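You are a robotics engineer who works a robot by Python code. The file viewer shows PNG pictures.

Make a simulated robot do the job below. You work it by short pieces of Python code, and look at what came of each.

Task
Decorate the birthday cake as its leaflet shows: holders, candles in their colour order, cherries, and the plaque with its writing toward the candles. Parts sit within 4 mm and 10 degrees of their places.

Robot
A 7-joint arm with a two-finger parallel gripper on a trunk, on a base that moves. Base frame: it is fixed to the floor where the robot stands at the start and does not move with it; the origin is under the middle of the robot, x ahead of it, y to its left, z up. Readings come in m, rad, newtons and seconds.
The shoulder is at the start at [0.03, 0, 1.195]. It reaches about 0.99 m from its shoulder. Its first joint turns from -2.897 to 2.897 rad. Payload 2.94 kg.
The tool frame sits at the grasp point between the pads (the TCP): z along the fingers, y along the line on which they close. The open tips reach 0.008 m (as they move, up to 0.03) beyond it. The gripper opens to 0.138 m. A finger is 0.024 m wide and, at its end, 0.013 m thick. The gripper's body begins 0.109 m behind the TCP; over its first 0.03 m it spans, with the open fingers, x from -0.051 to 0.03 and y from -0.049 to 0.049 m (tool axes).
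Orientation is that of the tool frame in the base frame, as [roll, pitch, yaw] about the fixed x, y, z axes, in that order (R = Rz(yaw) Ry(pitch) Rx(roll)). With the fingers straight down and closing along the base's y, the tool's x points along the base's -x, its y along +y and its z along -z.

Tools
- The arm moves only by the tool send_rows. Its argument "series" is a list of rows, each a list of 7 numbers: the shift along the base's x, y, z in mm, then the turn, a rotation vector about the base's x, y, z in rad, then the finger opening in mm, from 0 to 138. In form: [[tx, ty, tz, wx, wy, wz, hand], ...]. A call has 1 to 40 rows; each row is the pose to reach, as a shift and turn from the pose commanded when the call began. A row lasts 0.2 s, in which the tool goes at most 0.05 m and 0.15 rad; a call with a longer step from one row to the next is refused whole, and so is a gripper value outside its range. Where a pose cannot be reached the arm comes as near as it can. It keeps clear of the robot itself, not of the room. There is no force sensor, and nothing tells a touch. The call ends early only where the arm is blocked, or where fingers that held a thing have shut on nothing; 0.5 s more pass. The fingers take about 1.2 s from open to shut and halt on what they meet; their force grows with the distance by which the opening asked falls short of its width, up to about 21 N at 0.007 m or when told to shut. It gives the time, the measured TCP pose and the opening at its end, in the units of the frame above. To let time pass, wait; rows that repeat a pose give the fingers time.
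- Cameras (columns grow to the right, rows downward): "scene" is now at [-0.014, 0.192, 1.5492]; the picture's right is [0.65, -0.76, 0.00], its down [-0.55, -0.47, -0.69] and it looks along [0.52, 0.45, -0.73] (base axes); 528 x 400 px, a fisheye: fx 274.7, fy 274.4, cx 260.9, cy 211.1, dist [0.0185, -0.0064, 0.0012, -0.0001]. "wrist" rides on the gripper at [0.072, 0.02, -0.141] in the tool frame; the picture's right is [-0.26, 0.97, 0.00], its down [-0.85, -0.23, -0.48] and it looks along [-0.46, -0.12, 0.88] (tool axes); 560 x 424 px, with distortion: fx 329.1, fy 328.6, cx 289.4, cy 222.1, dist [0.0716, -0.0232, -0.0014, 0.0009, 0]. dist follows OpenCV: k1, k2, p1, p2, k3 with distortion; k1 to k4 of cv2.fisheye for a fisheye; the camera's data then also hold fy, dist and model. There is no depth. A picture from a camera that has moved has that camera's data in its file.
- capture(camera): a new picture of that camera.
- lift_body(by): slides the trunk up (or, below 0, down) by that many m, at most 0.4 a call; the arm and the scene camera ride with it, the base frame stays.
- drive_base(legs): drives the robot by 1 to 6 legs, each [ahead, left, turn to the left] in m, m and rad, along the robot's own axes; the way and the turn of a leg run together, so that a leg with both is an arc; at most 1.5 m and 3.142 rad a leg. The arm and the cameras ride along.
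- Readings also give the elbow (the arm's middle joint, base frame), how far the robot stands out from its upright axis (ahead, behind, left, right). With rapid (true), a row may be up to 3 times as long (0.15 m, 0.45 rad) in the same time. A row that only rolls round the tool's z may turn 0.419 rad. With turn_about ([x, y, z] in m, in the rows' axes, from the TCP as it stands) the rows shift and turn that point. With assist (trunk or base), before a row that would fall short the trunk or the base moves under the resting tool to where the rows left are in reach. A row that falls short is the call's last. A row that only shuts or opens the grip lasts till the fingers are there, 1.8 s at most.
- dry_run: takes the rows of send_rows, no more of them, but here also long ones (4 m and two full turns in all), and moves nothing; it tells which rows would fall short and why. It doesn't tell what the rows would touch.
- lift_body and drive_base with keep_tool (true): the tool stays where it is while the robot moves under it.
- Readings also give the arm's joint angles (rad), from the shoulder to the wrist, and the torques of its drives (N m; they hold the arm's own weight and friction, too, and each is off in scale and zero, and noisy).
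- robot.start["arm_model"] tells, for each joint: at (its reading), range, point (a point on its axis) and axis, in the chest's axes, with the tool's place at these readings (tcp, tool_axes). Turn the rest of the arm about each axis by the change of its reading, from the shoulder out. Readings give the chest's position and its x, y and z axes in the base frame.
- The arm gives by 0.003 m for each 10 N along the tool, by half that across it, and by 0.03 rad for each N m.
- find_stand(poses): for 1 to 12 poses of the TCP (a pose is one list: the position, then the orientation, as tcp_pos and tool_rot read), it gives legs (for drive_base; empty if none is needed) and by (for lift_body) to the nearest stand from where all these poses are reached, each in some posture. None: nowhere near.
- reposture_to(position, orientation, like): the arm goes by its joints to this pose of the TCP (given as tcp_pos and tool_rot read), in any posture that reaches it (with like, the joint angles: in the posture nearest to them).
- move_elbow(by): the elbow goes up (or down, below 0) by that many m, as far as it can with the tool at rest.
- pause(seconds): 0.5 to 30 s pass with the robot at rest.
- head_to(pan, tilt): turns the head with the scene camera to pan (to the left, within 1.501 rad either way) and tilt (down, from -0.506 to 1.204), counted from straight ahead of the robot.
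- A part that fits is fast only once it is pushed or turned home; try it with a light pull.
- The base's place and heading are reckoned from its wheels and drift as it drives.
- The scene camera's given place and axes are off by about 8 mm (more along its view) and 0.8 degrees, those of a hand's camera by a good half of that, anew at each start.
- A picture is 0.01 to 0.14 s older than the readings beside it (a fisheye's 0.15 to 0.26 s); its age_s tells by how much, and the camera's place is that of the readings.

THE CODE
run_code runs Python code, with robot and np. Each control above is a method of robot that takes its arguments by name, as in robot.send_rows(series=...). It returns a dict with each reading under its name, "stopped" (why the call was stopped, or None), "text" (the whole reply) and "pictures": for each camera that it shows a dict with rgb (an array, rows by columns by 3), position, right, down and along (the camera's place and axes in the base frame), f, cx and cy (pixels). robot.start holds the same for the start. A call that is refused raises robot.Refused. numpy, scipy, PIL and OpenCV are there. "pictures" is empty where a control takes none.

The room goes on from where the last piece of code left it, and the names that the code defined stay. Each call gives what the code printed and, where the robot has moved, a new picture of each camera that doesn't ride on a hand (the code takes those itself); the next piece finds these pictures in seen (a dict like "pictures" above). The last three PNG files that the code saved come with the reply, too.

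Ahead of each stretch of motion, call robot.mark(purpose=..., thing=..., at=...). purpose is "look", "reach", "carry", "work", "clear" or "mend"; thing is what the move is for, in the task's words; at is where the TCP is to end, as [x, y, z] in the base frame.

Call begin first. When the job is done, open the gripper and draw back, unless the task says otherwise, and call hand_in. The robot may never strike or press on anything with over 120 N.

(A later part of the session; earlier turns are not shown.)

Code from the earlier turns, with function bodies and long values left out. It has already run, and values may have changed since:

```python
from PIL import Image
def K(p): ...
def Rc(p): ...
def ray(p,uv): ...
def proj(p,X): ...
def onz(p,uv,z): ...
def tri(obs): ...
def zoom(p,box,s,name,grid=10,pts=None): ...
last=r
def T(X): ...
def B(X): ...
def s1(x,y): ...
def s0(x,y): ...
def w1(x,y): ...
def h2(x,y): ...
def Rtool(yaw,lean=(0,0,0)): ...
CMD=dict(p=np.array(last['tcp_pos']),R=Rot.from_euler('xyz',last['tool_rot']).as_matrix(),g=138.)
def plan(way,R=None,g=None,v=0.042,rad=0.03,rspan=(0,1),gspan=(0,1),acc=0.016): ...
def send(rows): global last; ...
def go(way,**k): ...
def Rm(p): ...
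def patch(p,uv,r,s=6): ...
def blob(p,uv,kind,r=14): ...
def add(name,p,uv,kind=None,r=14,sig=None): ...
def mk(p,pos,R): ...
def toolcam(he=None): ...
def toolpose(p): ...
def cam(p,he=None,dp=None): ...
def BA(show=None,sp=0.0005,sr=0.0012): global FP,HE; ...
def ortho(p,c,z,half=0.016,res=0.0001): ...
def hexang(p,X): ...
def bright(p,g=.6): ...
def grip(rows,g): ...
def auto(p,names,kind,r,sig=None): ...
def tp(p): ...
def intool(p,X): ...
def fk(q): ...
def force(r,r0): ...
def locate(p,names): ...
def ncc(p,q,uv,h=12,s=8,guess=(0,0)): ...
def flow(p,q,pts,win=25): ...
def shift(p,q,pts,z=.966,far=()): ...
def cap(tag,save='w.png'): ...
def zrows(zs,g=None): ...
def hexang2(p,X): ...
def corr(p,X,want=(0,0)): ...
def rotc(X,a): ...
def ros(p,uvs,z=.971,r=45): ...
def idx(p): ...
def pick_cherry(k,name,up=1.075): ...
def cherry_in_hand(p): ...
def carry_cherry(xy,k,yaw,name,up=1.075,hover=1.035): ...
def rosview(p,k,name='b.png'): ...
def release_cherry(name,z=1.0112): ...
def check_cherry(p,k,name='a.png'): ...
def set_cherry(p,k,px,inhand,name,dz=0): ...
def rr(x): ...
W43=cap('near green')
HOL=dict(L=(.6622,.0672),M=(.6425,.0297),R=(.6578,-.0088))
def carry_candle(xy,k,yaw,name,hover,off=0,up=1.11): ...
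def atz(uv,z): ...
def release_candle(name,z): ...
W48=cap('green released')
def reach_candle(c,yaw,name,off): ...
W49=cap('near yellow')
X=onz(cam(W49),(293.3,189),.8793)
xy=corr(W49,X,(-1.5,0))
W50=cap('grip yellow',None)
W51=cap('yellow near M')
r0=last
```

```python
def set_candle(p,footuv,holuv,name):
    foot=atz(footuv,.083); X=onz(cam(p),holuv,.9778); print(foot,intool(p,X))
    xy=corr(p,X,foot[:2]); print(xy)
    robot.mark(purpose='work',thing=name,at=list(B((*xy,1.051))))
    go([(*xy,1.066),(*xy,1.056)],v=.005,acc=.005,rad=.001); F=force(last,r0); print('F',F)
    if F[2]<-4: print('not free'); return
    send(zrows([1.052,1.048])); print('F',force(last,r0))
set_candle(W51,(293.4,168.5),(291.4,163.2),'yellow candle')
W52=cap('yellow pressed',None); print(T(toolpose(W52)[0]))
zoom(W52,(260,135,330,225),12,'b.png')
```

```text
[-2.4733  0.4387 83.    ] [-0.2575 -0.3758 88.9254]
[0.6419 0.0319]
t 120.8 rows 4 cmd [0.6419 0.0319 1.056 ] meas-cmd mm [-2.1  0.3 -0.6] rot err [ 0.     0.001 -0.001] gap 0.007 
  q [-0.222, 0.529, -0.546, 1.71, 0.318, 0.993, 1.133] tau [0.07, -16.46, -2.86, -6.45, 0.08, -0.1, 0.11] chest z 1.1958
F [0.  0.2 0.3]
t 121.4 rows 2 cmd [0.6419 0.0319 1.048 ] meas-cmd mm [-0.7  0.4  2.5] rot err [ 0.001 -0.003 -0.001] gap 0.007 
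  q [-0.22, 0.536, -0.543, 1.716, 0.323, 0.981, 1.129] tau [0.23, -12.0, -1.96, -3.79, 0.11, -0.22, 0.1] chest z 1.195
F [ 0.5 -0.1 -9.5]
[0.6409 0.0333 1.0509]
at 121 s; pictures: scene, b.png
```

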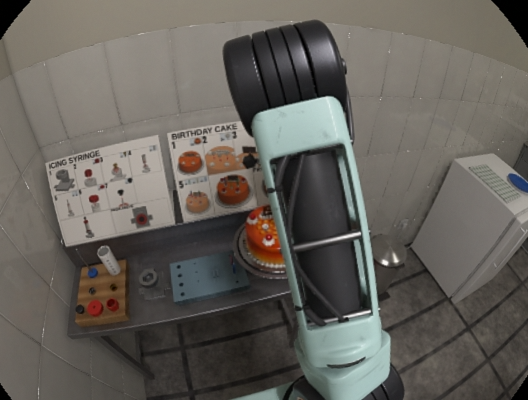

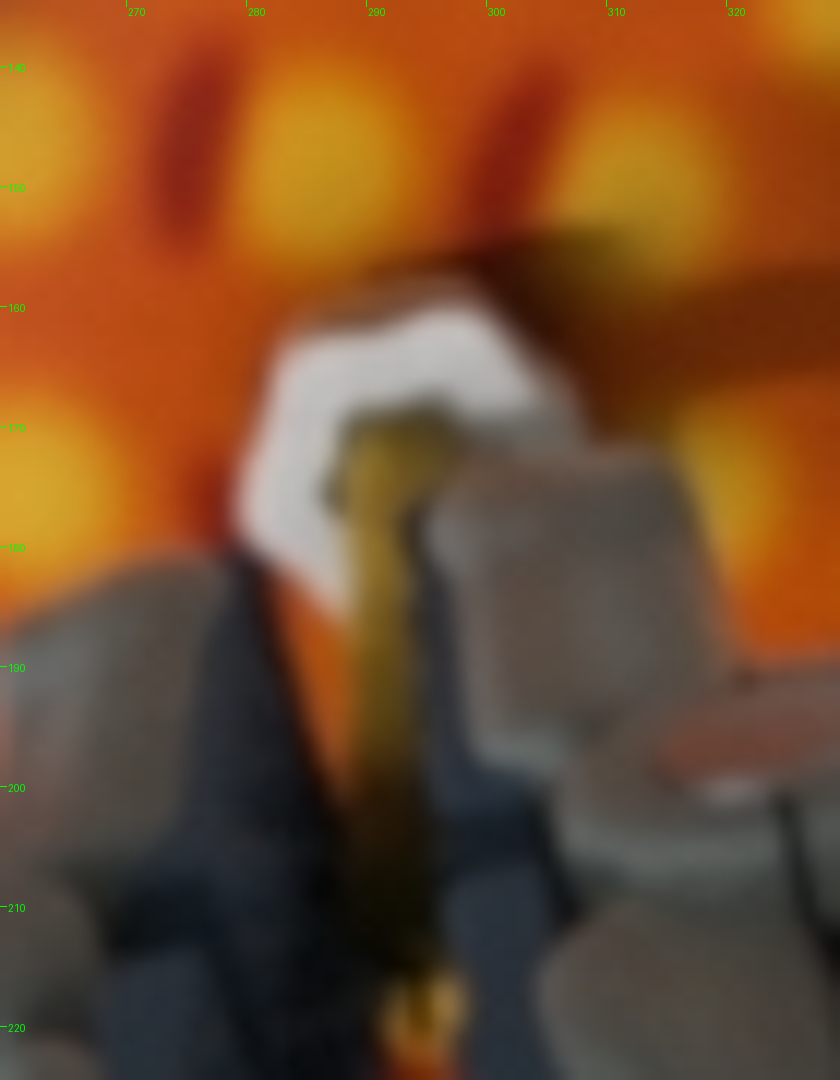

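```python
release_candle('yellow candle',1.0518)
W53=cap('yellow released','a.png'); print(T(toolpose(W53)[0]))
reach_candle((.6347,.1778),-76,'blue candle',.0025)
W54=cap('near blue'); print(T(toolpose(W54)[0]))
zoom(bright(W54),(255,140,335,230),10,'b.png',pts=proj(toolcam(),[[-.0015,0,z] for z in (.042,.096)]+[[-.012,y,.047] for y in (-.022,-.009,.009,.022)]))
```

```text
t 123.1 rows 5 cmd [0.6419 0.0319 1.09  ] meas-cmd mm [-0.9  0.7 -0.5] rot err [-0.001 -0.005  0.   ] gap 0.0222 
  q [-0.234, 0.483, -0.562, 1.672, 0.286, 1.066, 1.157] tau [0.4, -15.48, -2.77, -7.31, 0.15, 0.1, 0.09] chest z 1.1945
[0.6414 0.0341 1.0896]
t 125.7 rows 11 cmd [0.6341 0.1784 0.922 ] meas-cmd mm [ 0.8  1.2 -1.4] rot err [ 0.004 -0.001 -0.   ] gap 0.018 
  q [-0.393, 0.71, -0.37, 1.833, 0.393, 0.67, 1.122] tau [0.36, -17.8, -2.16, -5.44, 0.16, -0.1, 0.08] chest z 1.1955
[0.6334 0.1795 0.9191]
at 126 s; pictures: scene, a.png, w.png, b.png
```

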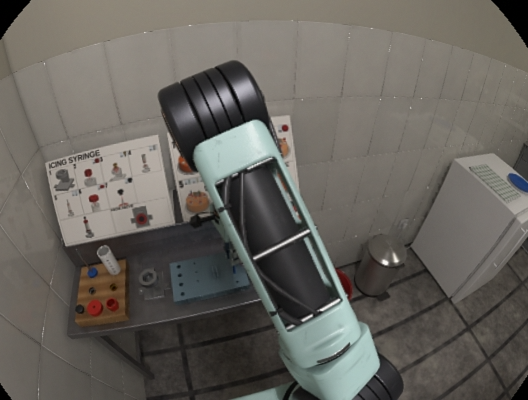

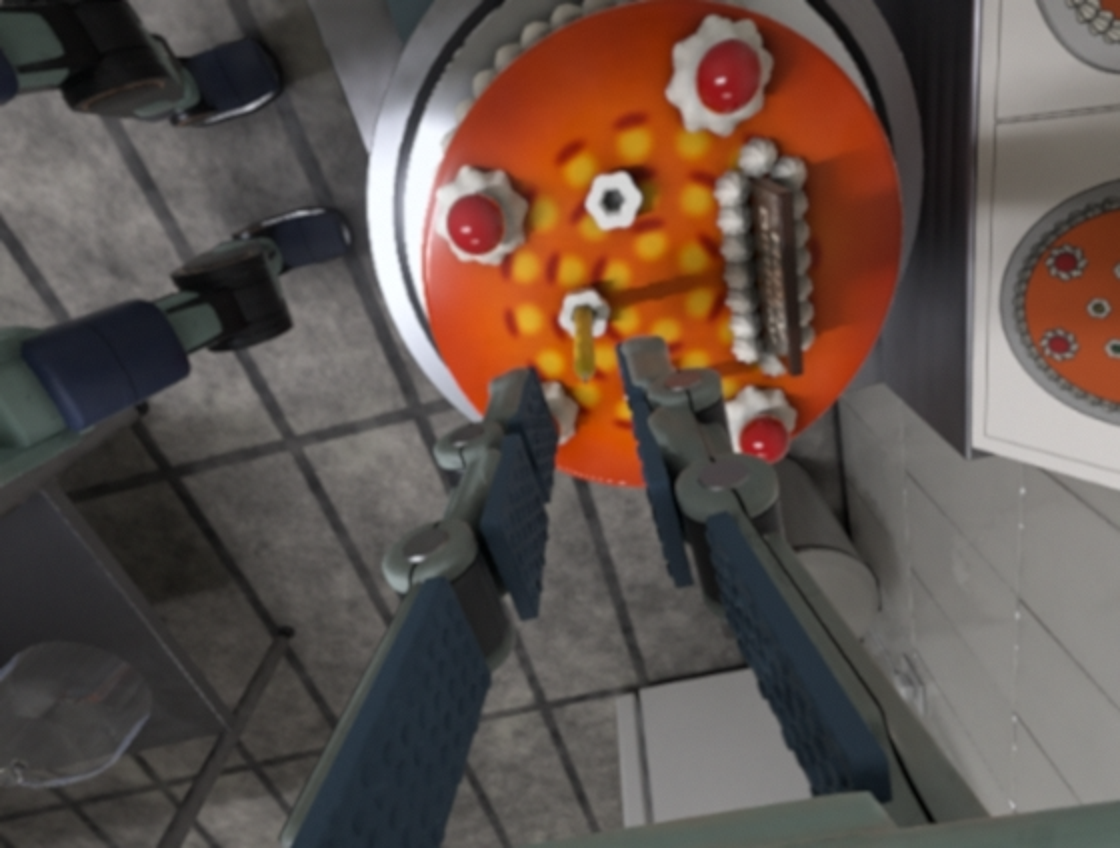

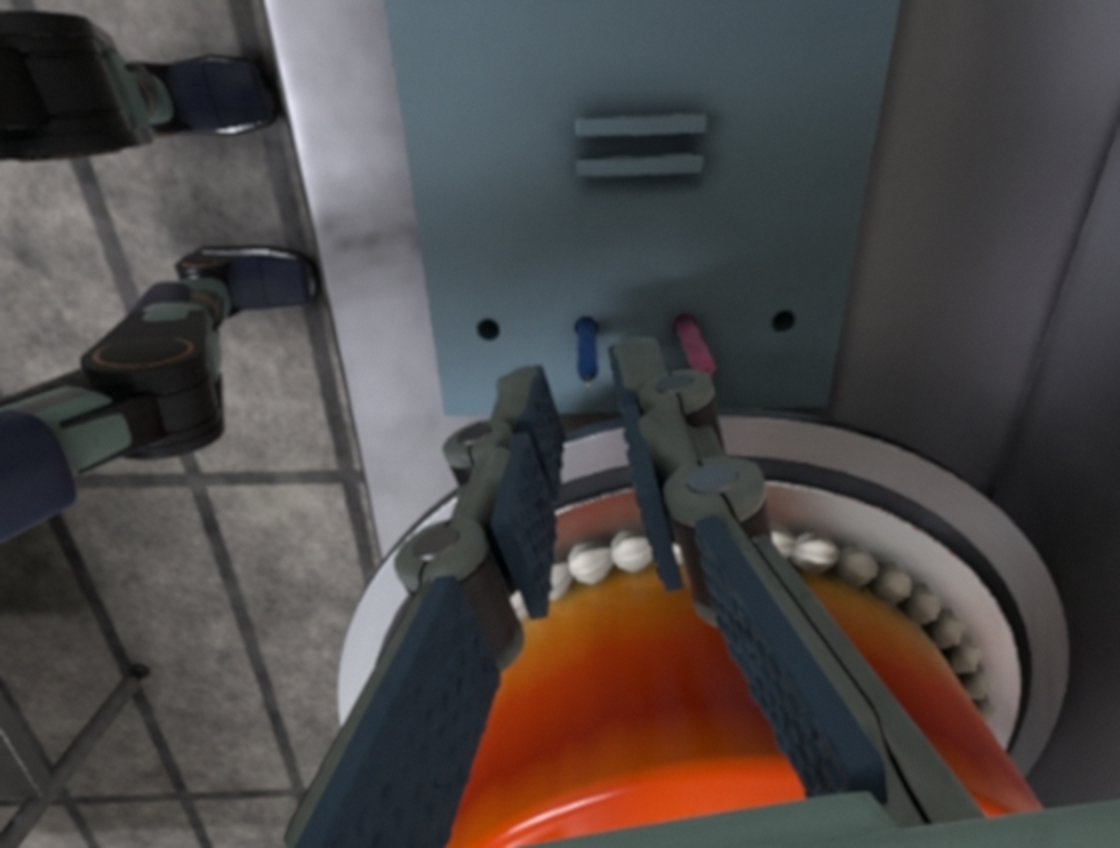

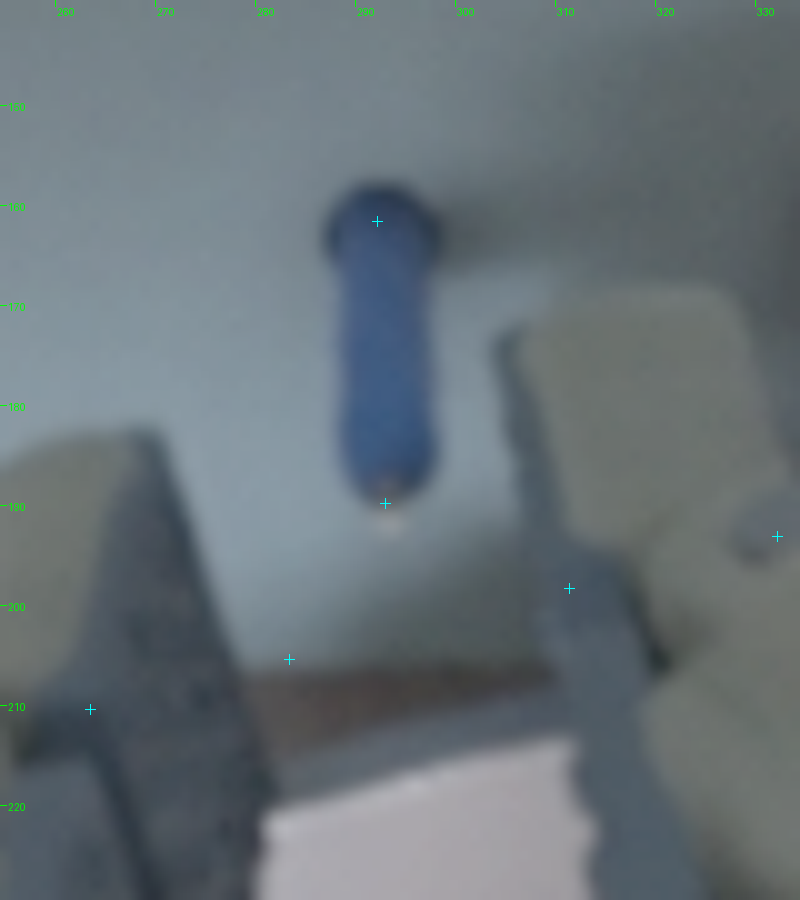

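```python
X=onz(cam(W54),(293.4,191.5),.8793); print(T(X),intool(W54,X))
xy=corr(W54,X,(-1.0,0))
send(grip(plan([(*xy,0.910),(*xy,0.887)],rad=.005,acc=.008),0))
W55=cap('grip blue',None); print(T(toolpose(W55)[0]))
assert .005<last['finger_gap']<.009
L=T(onz(cam(W53),h2(613,201),.9778)); print(L); HOL['L']=(L[0],L[1]-.001)
carry_candle(xy,'L',-90,'blue candle',1.069,off=.0015,up=1.105)
W56=cap('blue near L'); r0=last; print(T(toolpose(W56)[0]))
zoom(W56,(260,135,330,225),12,'b.png',pts=proj(toolcam(),[[0,0,z] for z in (.008,.083,.090)]))
```

```text
[0.634  0.1779 0.8793] [-1.6739  0.1497 39.8053]
t 127.4 rows 5 cmd [0.6344 0.1778 0.887 ] meas-cmd mm [-0.3  0.   0.3] rot err [ 0.004 -0.001 -0.   ] gap 0.0066 
  q [-0.365, 0.778, -0.337, 1.827, 0.421, 0.607, 1.098] tau [-0.16, -18.38, -2.51, -4.72, 0.03, 0.0, 0.14] chest z 1.1955
[0.633  0.1791 0.8863]
[0.662  0.0685 0.9778]
t 130.3 rows 12 cmd [0.662  0.0682 1.069 ] meas-cmd mm [ 0.4 -1.  -0.4] rot err [-0.001 -0.005  0.004] gap 0.0066 
  q [-0.284, 0.546, -0.541, 1.637, 0.314, 1.044, 1.216] tau [-0.34, -17.13, -3.1, -6.48, -0.04, -0.11, 0.18] chest z 1.1955
[0.6623 0.0696 1.0681]
at 130 s; pictures: scene, w.png, b.png
```

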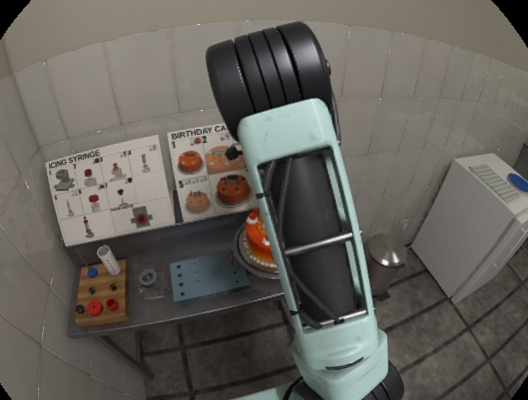

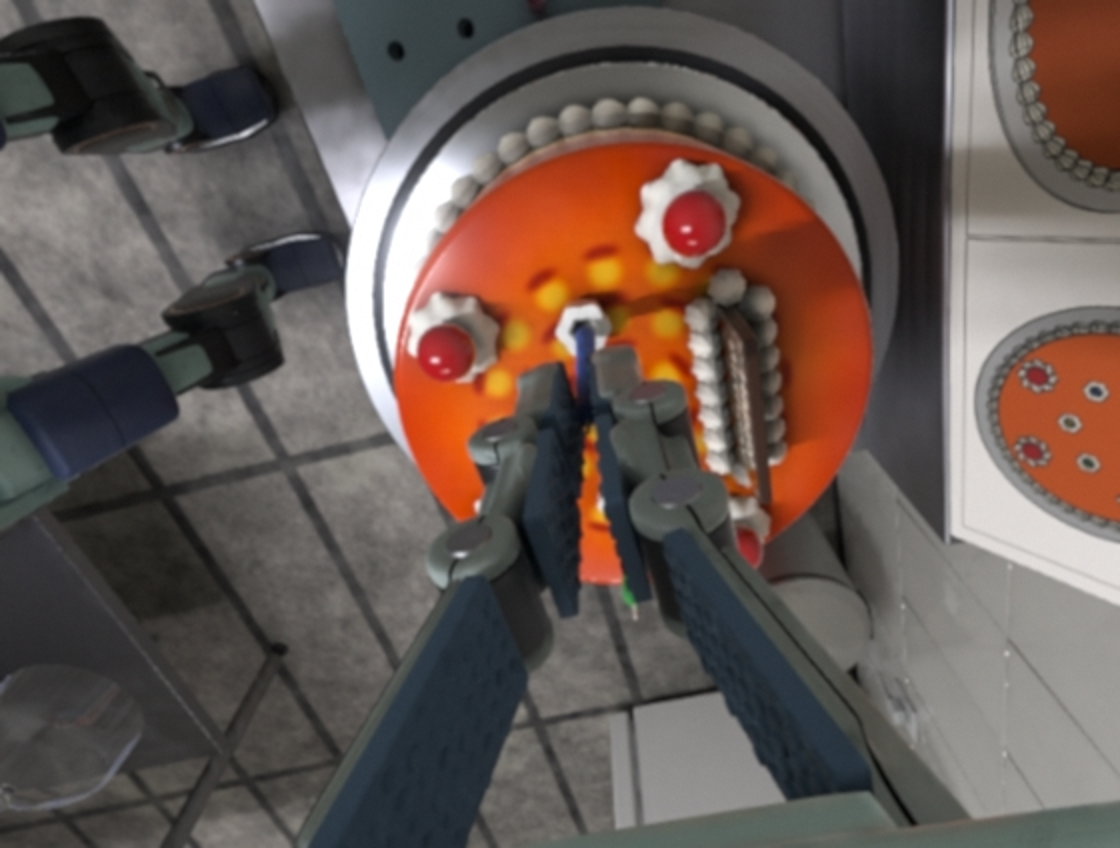

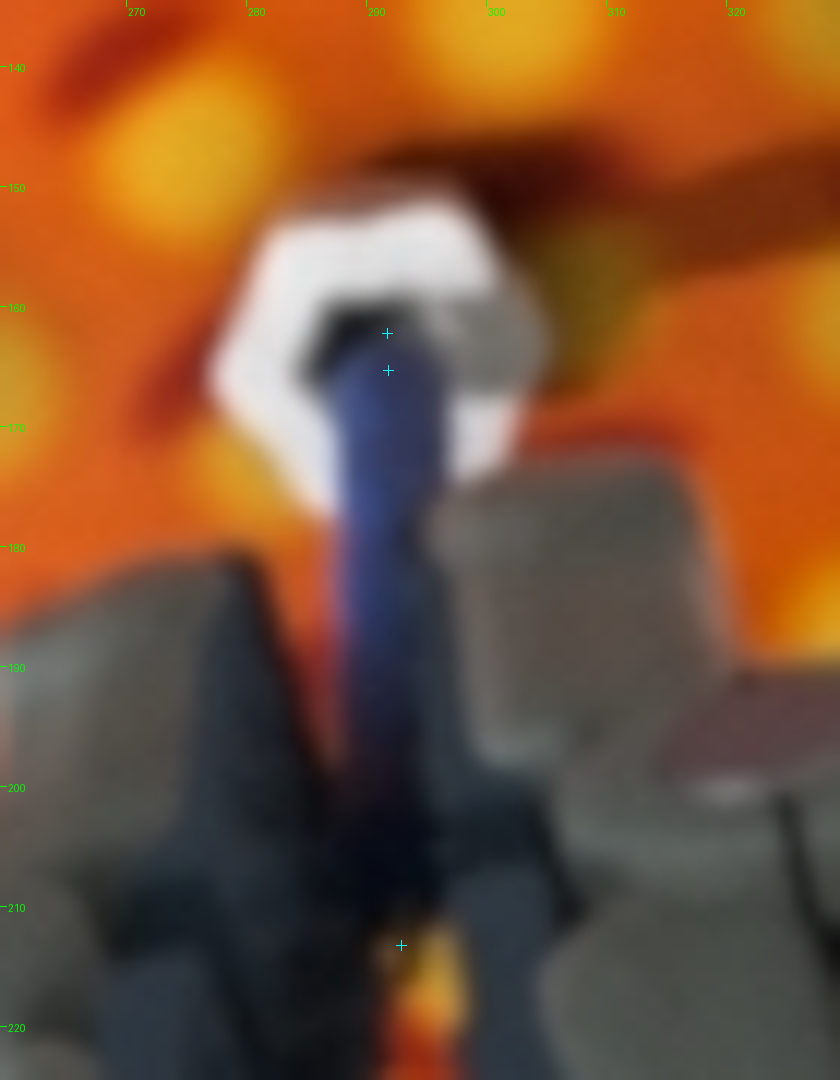

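```python
set_candle(W56,(292.3,166.7),(291.1,164.3),'blue candle')
W57=cap('blue pressed',None); print(T(toolpose(W57)[0]))
zoom(W57,(260,135,330,225),10,'b.png')
```

```text
[-1.003   0.0375 83.    ] [-1.4119 -0.9062 90.2773]
[0.661  0.0678]
t 131.4 rows 4 cmd [0.661  0.0678 1.056 ] meas-cmd mm [-0.7  0.7 -3. ] rot err [-0.001 -0.005  0.004] gap 0.0066 
  q [-0.279, 0.56, -0.534, 1.66, 0.323, 1.009, 1.206] tau [0.06, -17.18, -2.68, -6.55, 0.11, -0.05, 0.1] chest z 1.1955
F [ 0.1  0.1 -0.1]
t 132.3 rows 2 cmd [0.661  0.0678 1.048 ] meas-cmd mm [0.1 0.2 3.7] rot err [-0.001 -0.006  0.002] gap 0.0066 
  q [-0.276, 0.565, -0.531, 1.656, 0.328, 1.004, 1.204] tau [-0.34, -11.53, -2.08, -3.12, -0.09, -0.41, 0.15] chest z 1.1945
F [  0.7  -0.3 -12. ]
[0.662  0.0694 1.0523]
at 132 s; pictures: scene, b.png
```

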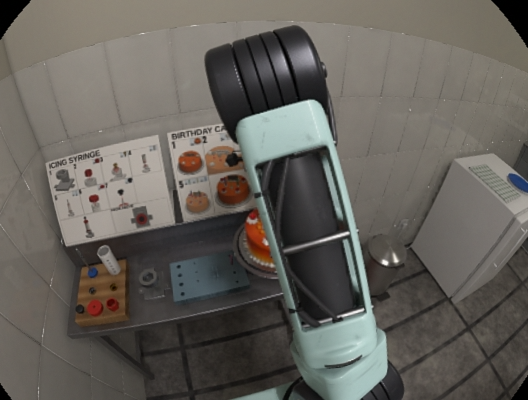

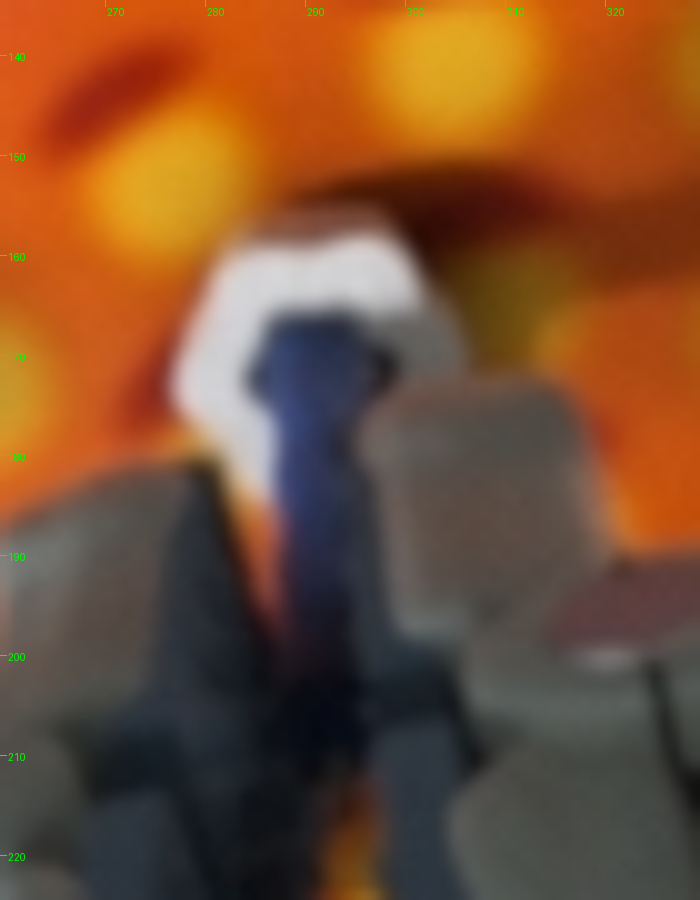

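```python
release_candle('blue candle',1.0525)
W58=cap('blue released','a.png')
robot.mark(purpose='clear',thing='birthday cake',at=list(B((0.55,0.0,1.13))))
p=T(CMD['p'])
go([(p[0],p[1],1.13),(0.55,0.0,1.13)],R=Rtool(0),g=138,rad=.03,rspan=(.12,1),gspan=(.15,.9))
W59=cap('final')
Image.fromarray(W59['rgb']).crop((200,140,420,340)).rotate(180).resize((1100,1000),Image.LANCZOS).save('b.png')
```

```text
t 134.0 rows 5 cmd [0.661  0.0678 1.09  ] meas-cmd mm [-2.  -0.3 -1.3] rot err [0.001 0.001 0.002] gap 0.0218 
  q [-0.284, 0.515, -0.548, 1.614, 0.295, 1.096, 1.227] tau [0.5, -16.17, -2.7, -7.26, 0.08, 0.11, 0.11] chest z 1.1951
t 137.3 rows 15 cmd [0.55 0.   1.13] meas-cmd mm [-0.3  1.3 -1.7] rot err [0.005 0.001 0.001] gap 0.1378 
  q [-0.009, 0.188, -0.356, 1.906, 0.08, 1.059, -0.38] tau [-0.04, -12.07, -0.83, -7.65, 0.02, 0.11, 0.18] chest z 1.1951
at 137 s; pictures: scene, a.png, w.png, b.png
```

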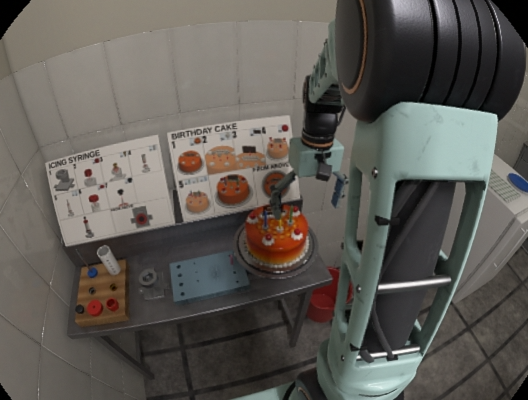

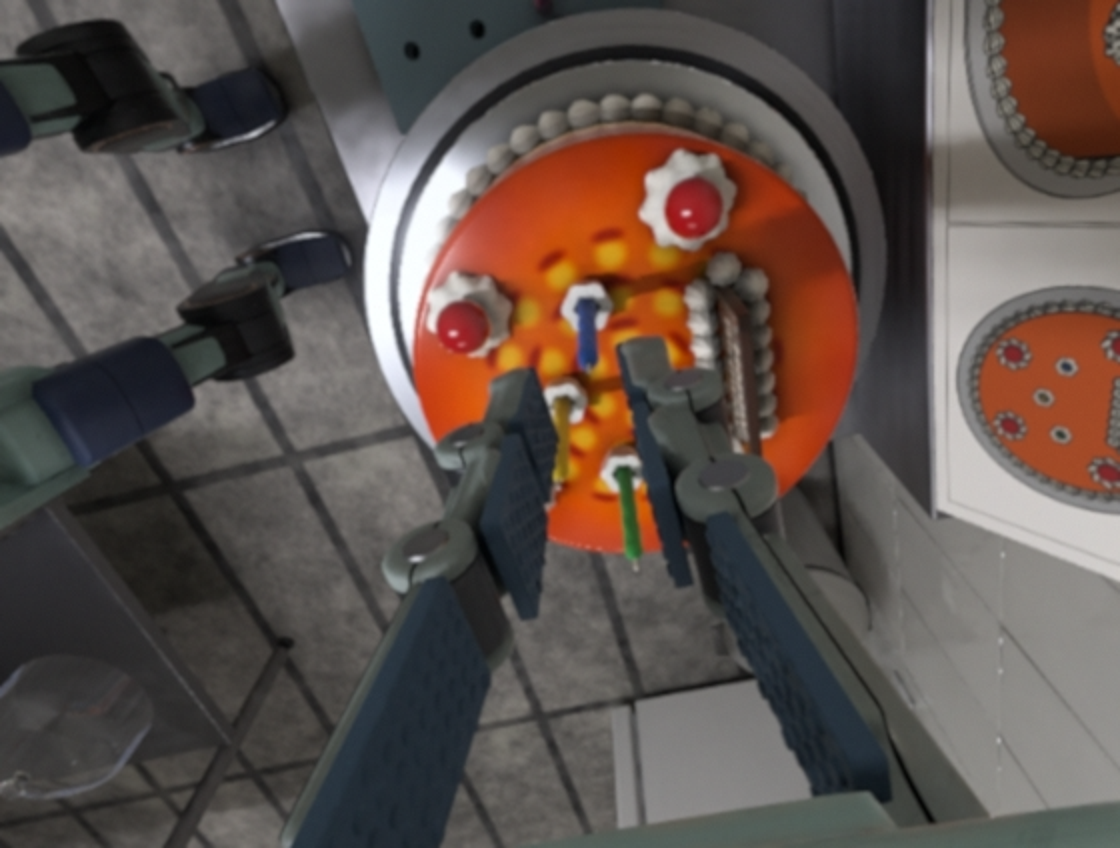

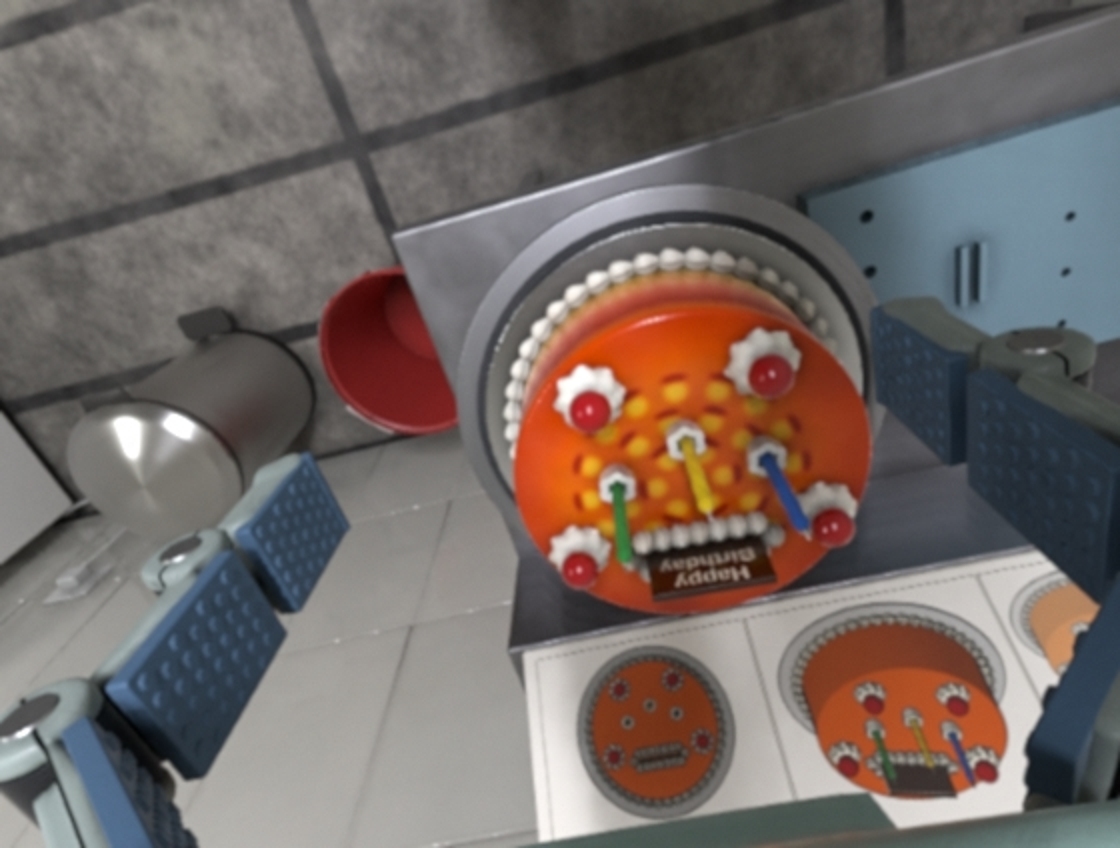

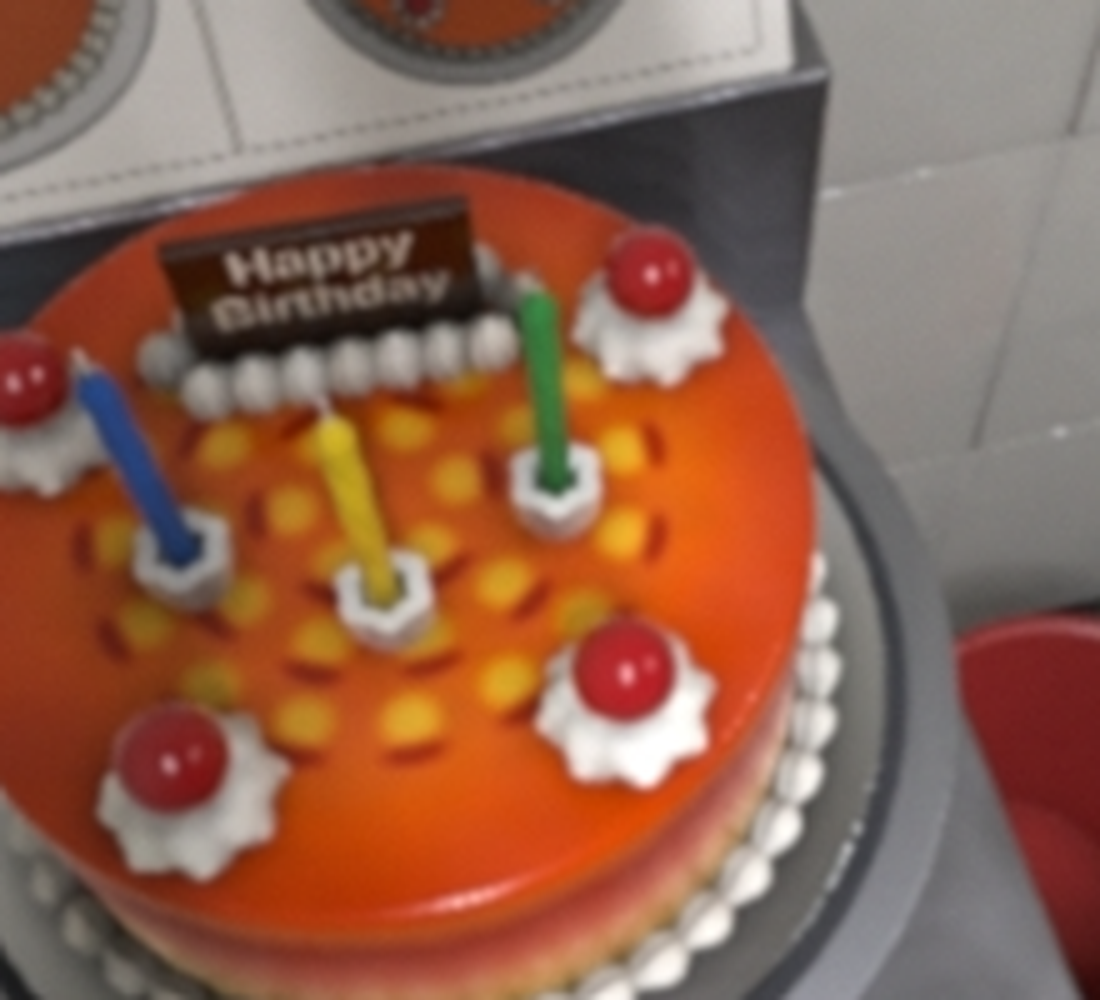

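```python
def f59(x,y): return (420-x/5-.5,340-y/5-.5)
for k,(t58,b58,t59,b59) in dict(blue=(h2(590,373),h2(586,308),f59(79,354),f59(179,552)),yellow=(h2(559,489),h2(563,403),f59(323,403),f59(383,593)),green=(h2(637,570),h2(624,474),f59(533,277),f59(556,482))).items():
    t,e=tri([(cam(W58),t58),(cam(W59),t59)]); b,e2=tri([(cam(W58),b58),(cam(W59),b59)])
    print(k,T(t),T(b),e,e2,'tilt',np.degrees(np.arctan2(np.linalg.norm((t-b)[:2]),(t-b)[2])).round(1))
print('plaque top',[T(onz(cam(W59),u,1.0055)) for u in (f59(162,250),f59(468,204))],'end beads',[T(onz(cam(W59),u,.971)) for u in (f59(164,360),f59(520,305))])
for k,(a,b) in dict(NL=(h2(462,327),f59(171,757)),FL=(h2(693,208),h2(833,528))).items(): print(k,T(tri([(cam(W58),a),(cam(W59),b)])[0]))
zoom(seen['scene'],(60,190,340,340),4,'a.png')
```

```text
blue [0.66   0.0677 1.0436] [0.6596 0.0685 0.9777] [0.1, 0.1] [0.0, 0.0] tilt 0.8
yellow [0.6396 0.0307 1.0439] [0.6398 0.0313 0.9767] [0.0, 0.0] [0.2, 0.2] tilt 0.5
green [ 0.6565 -0.0088  1.0433] [ 0.6562 -0.0086  0.9768] [0.6, 0.6] [0.4, 0.4] tilt 0.4
plaque top [array([0.7125, 0.0573, 1.0055]), array([ 0.7079, -0.0044,  1.0055])] end beads [array([0.7128, 0.0662, 0.971 ]), array([ 0.7067, -0.0122,  0.971 ])]
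NL [0.6124 0.0751 0.984 ]
FL [0.7057 0.0942 0.9833]
at 137 s; pictures: a.png
```

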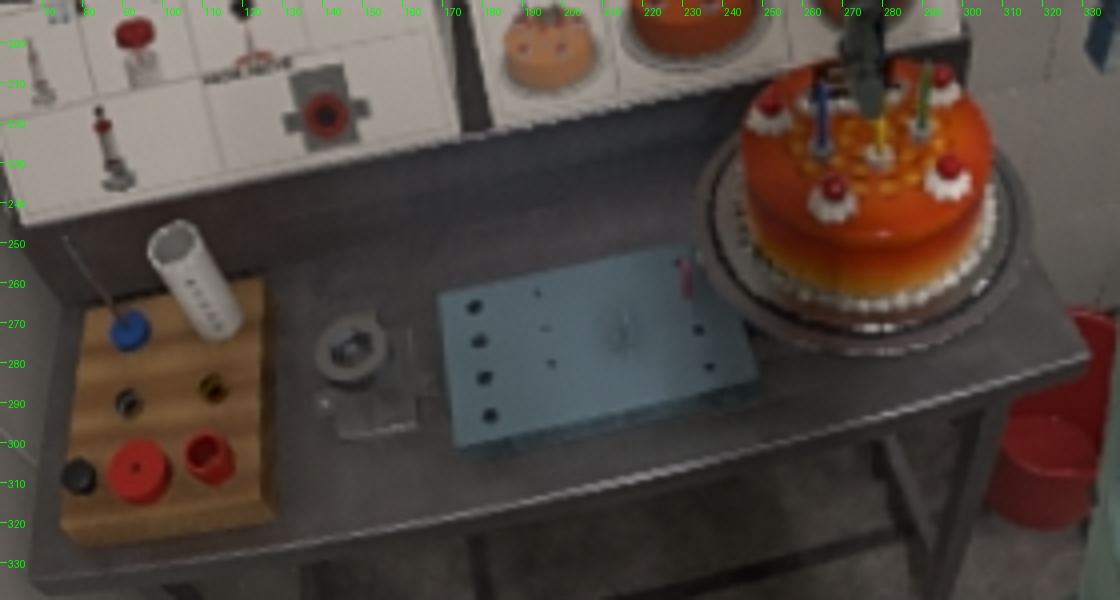

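Request:
hand_in()

```text
Handed in.
```

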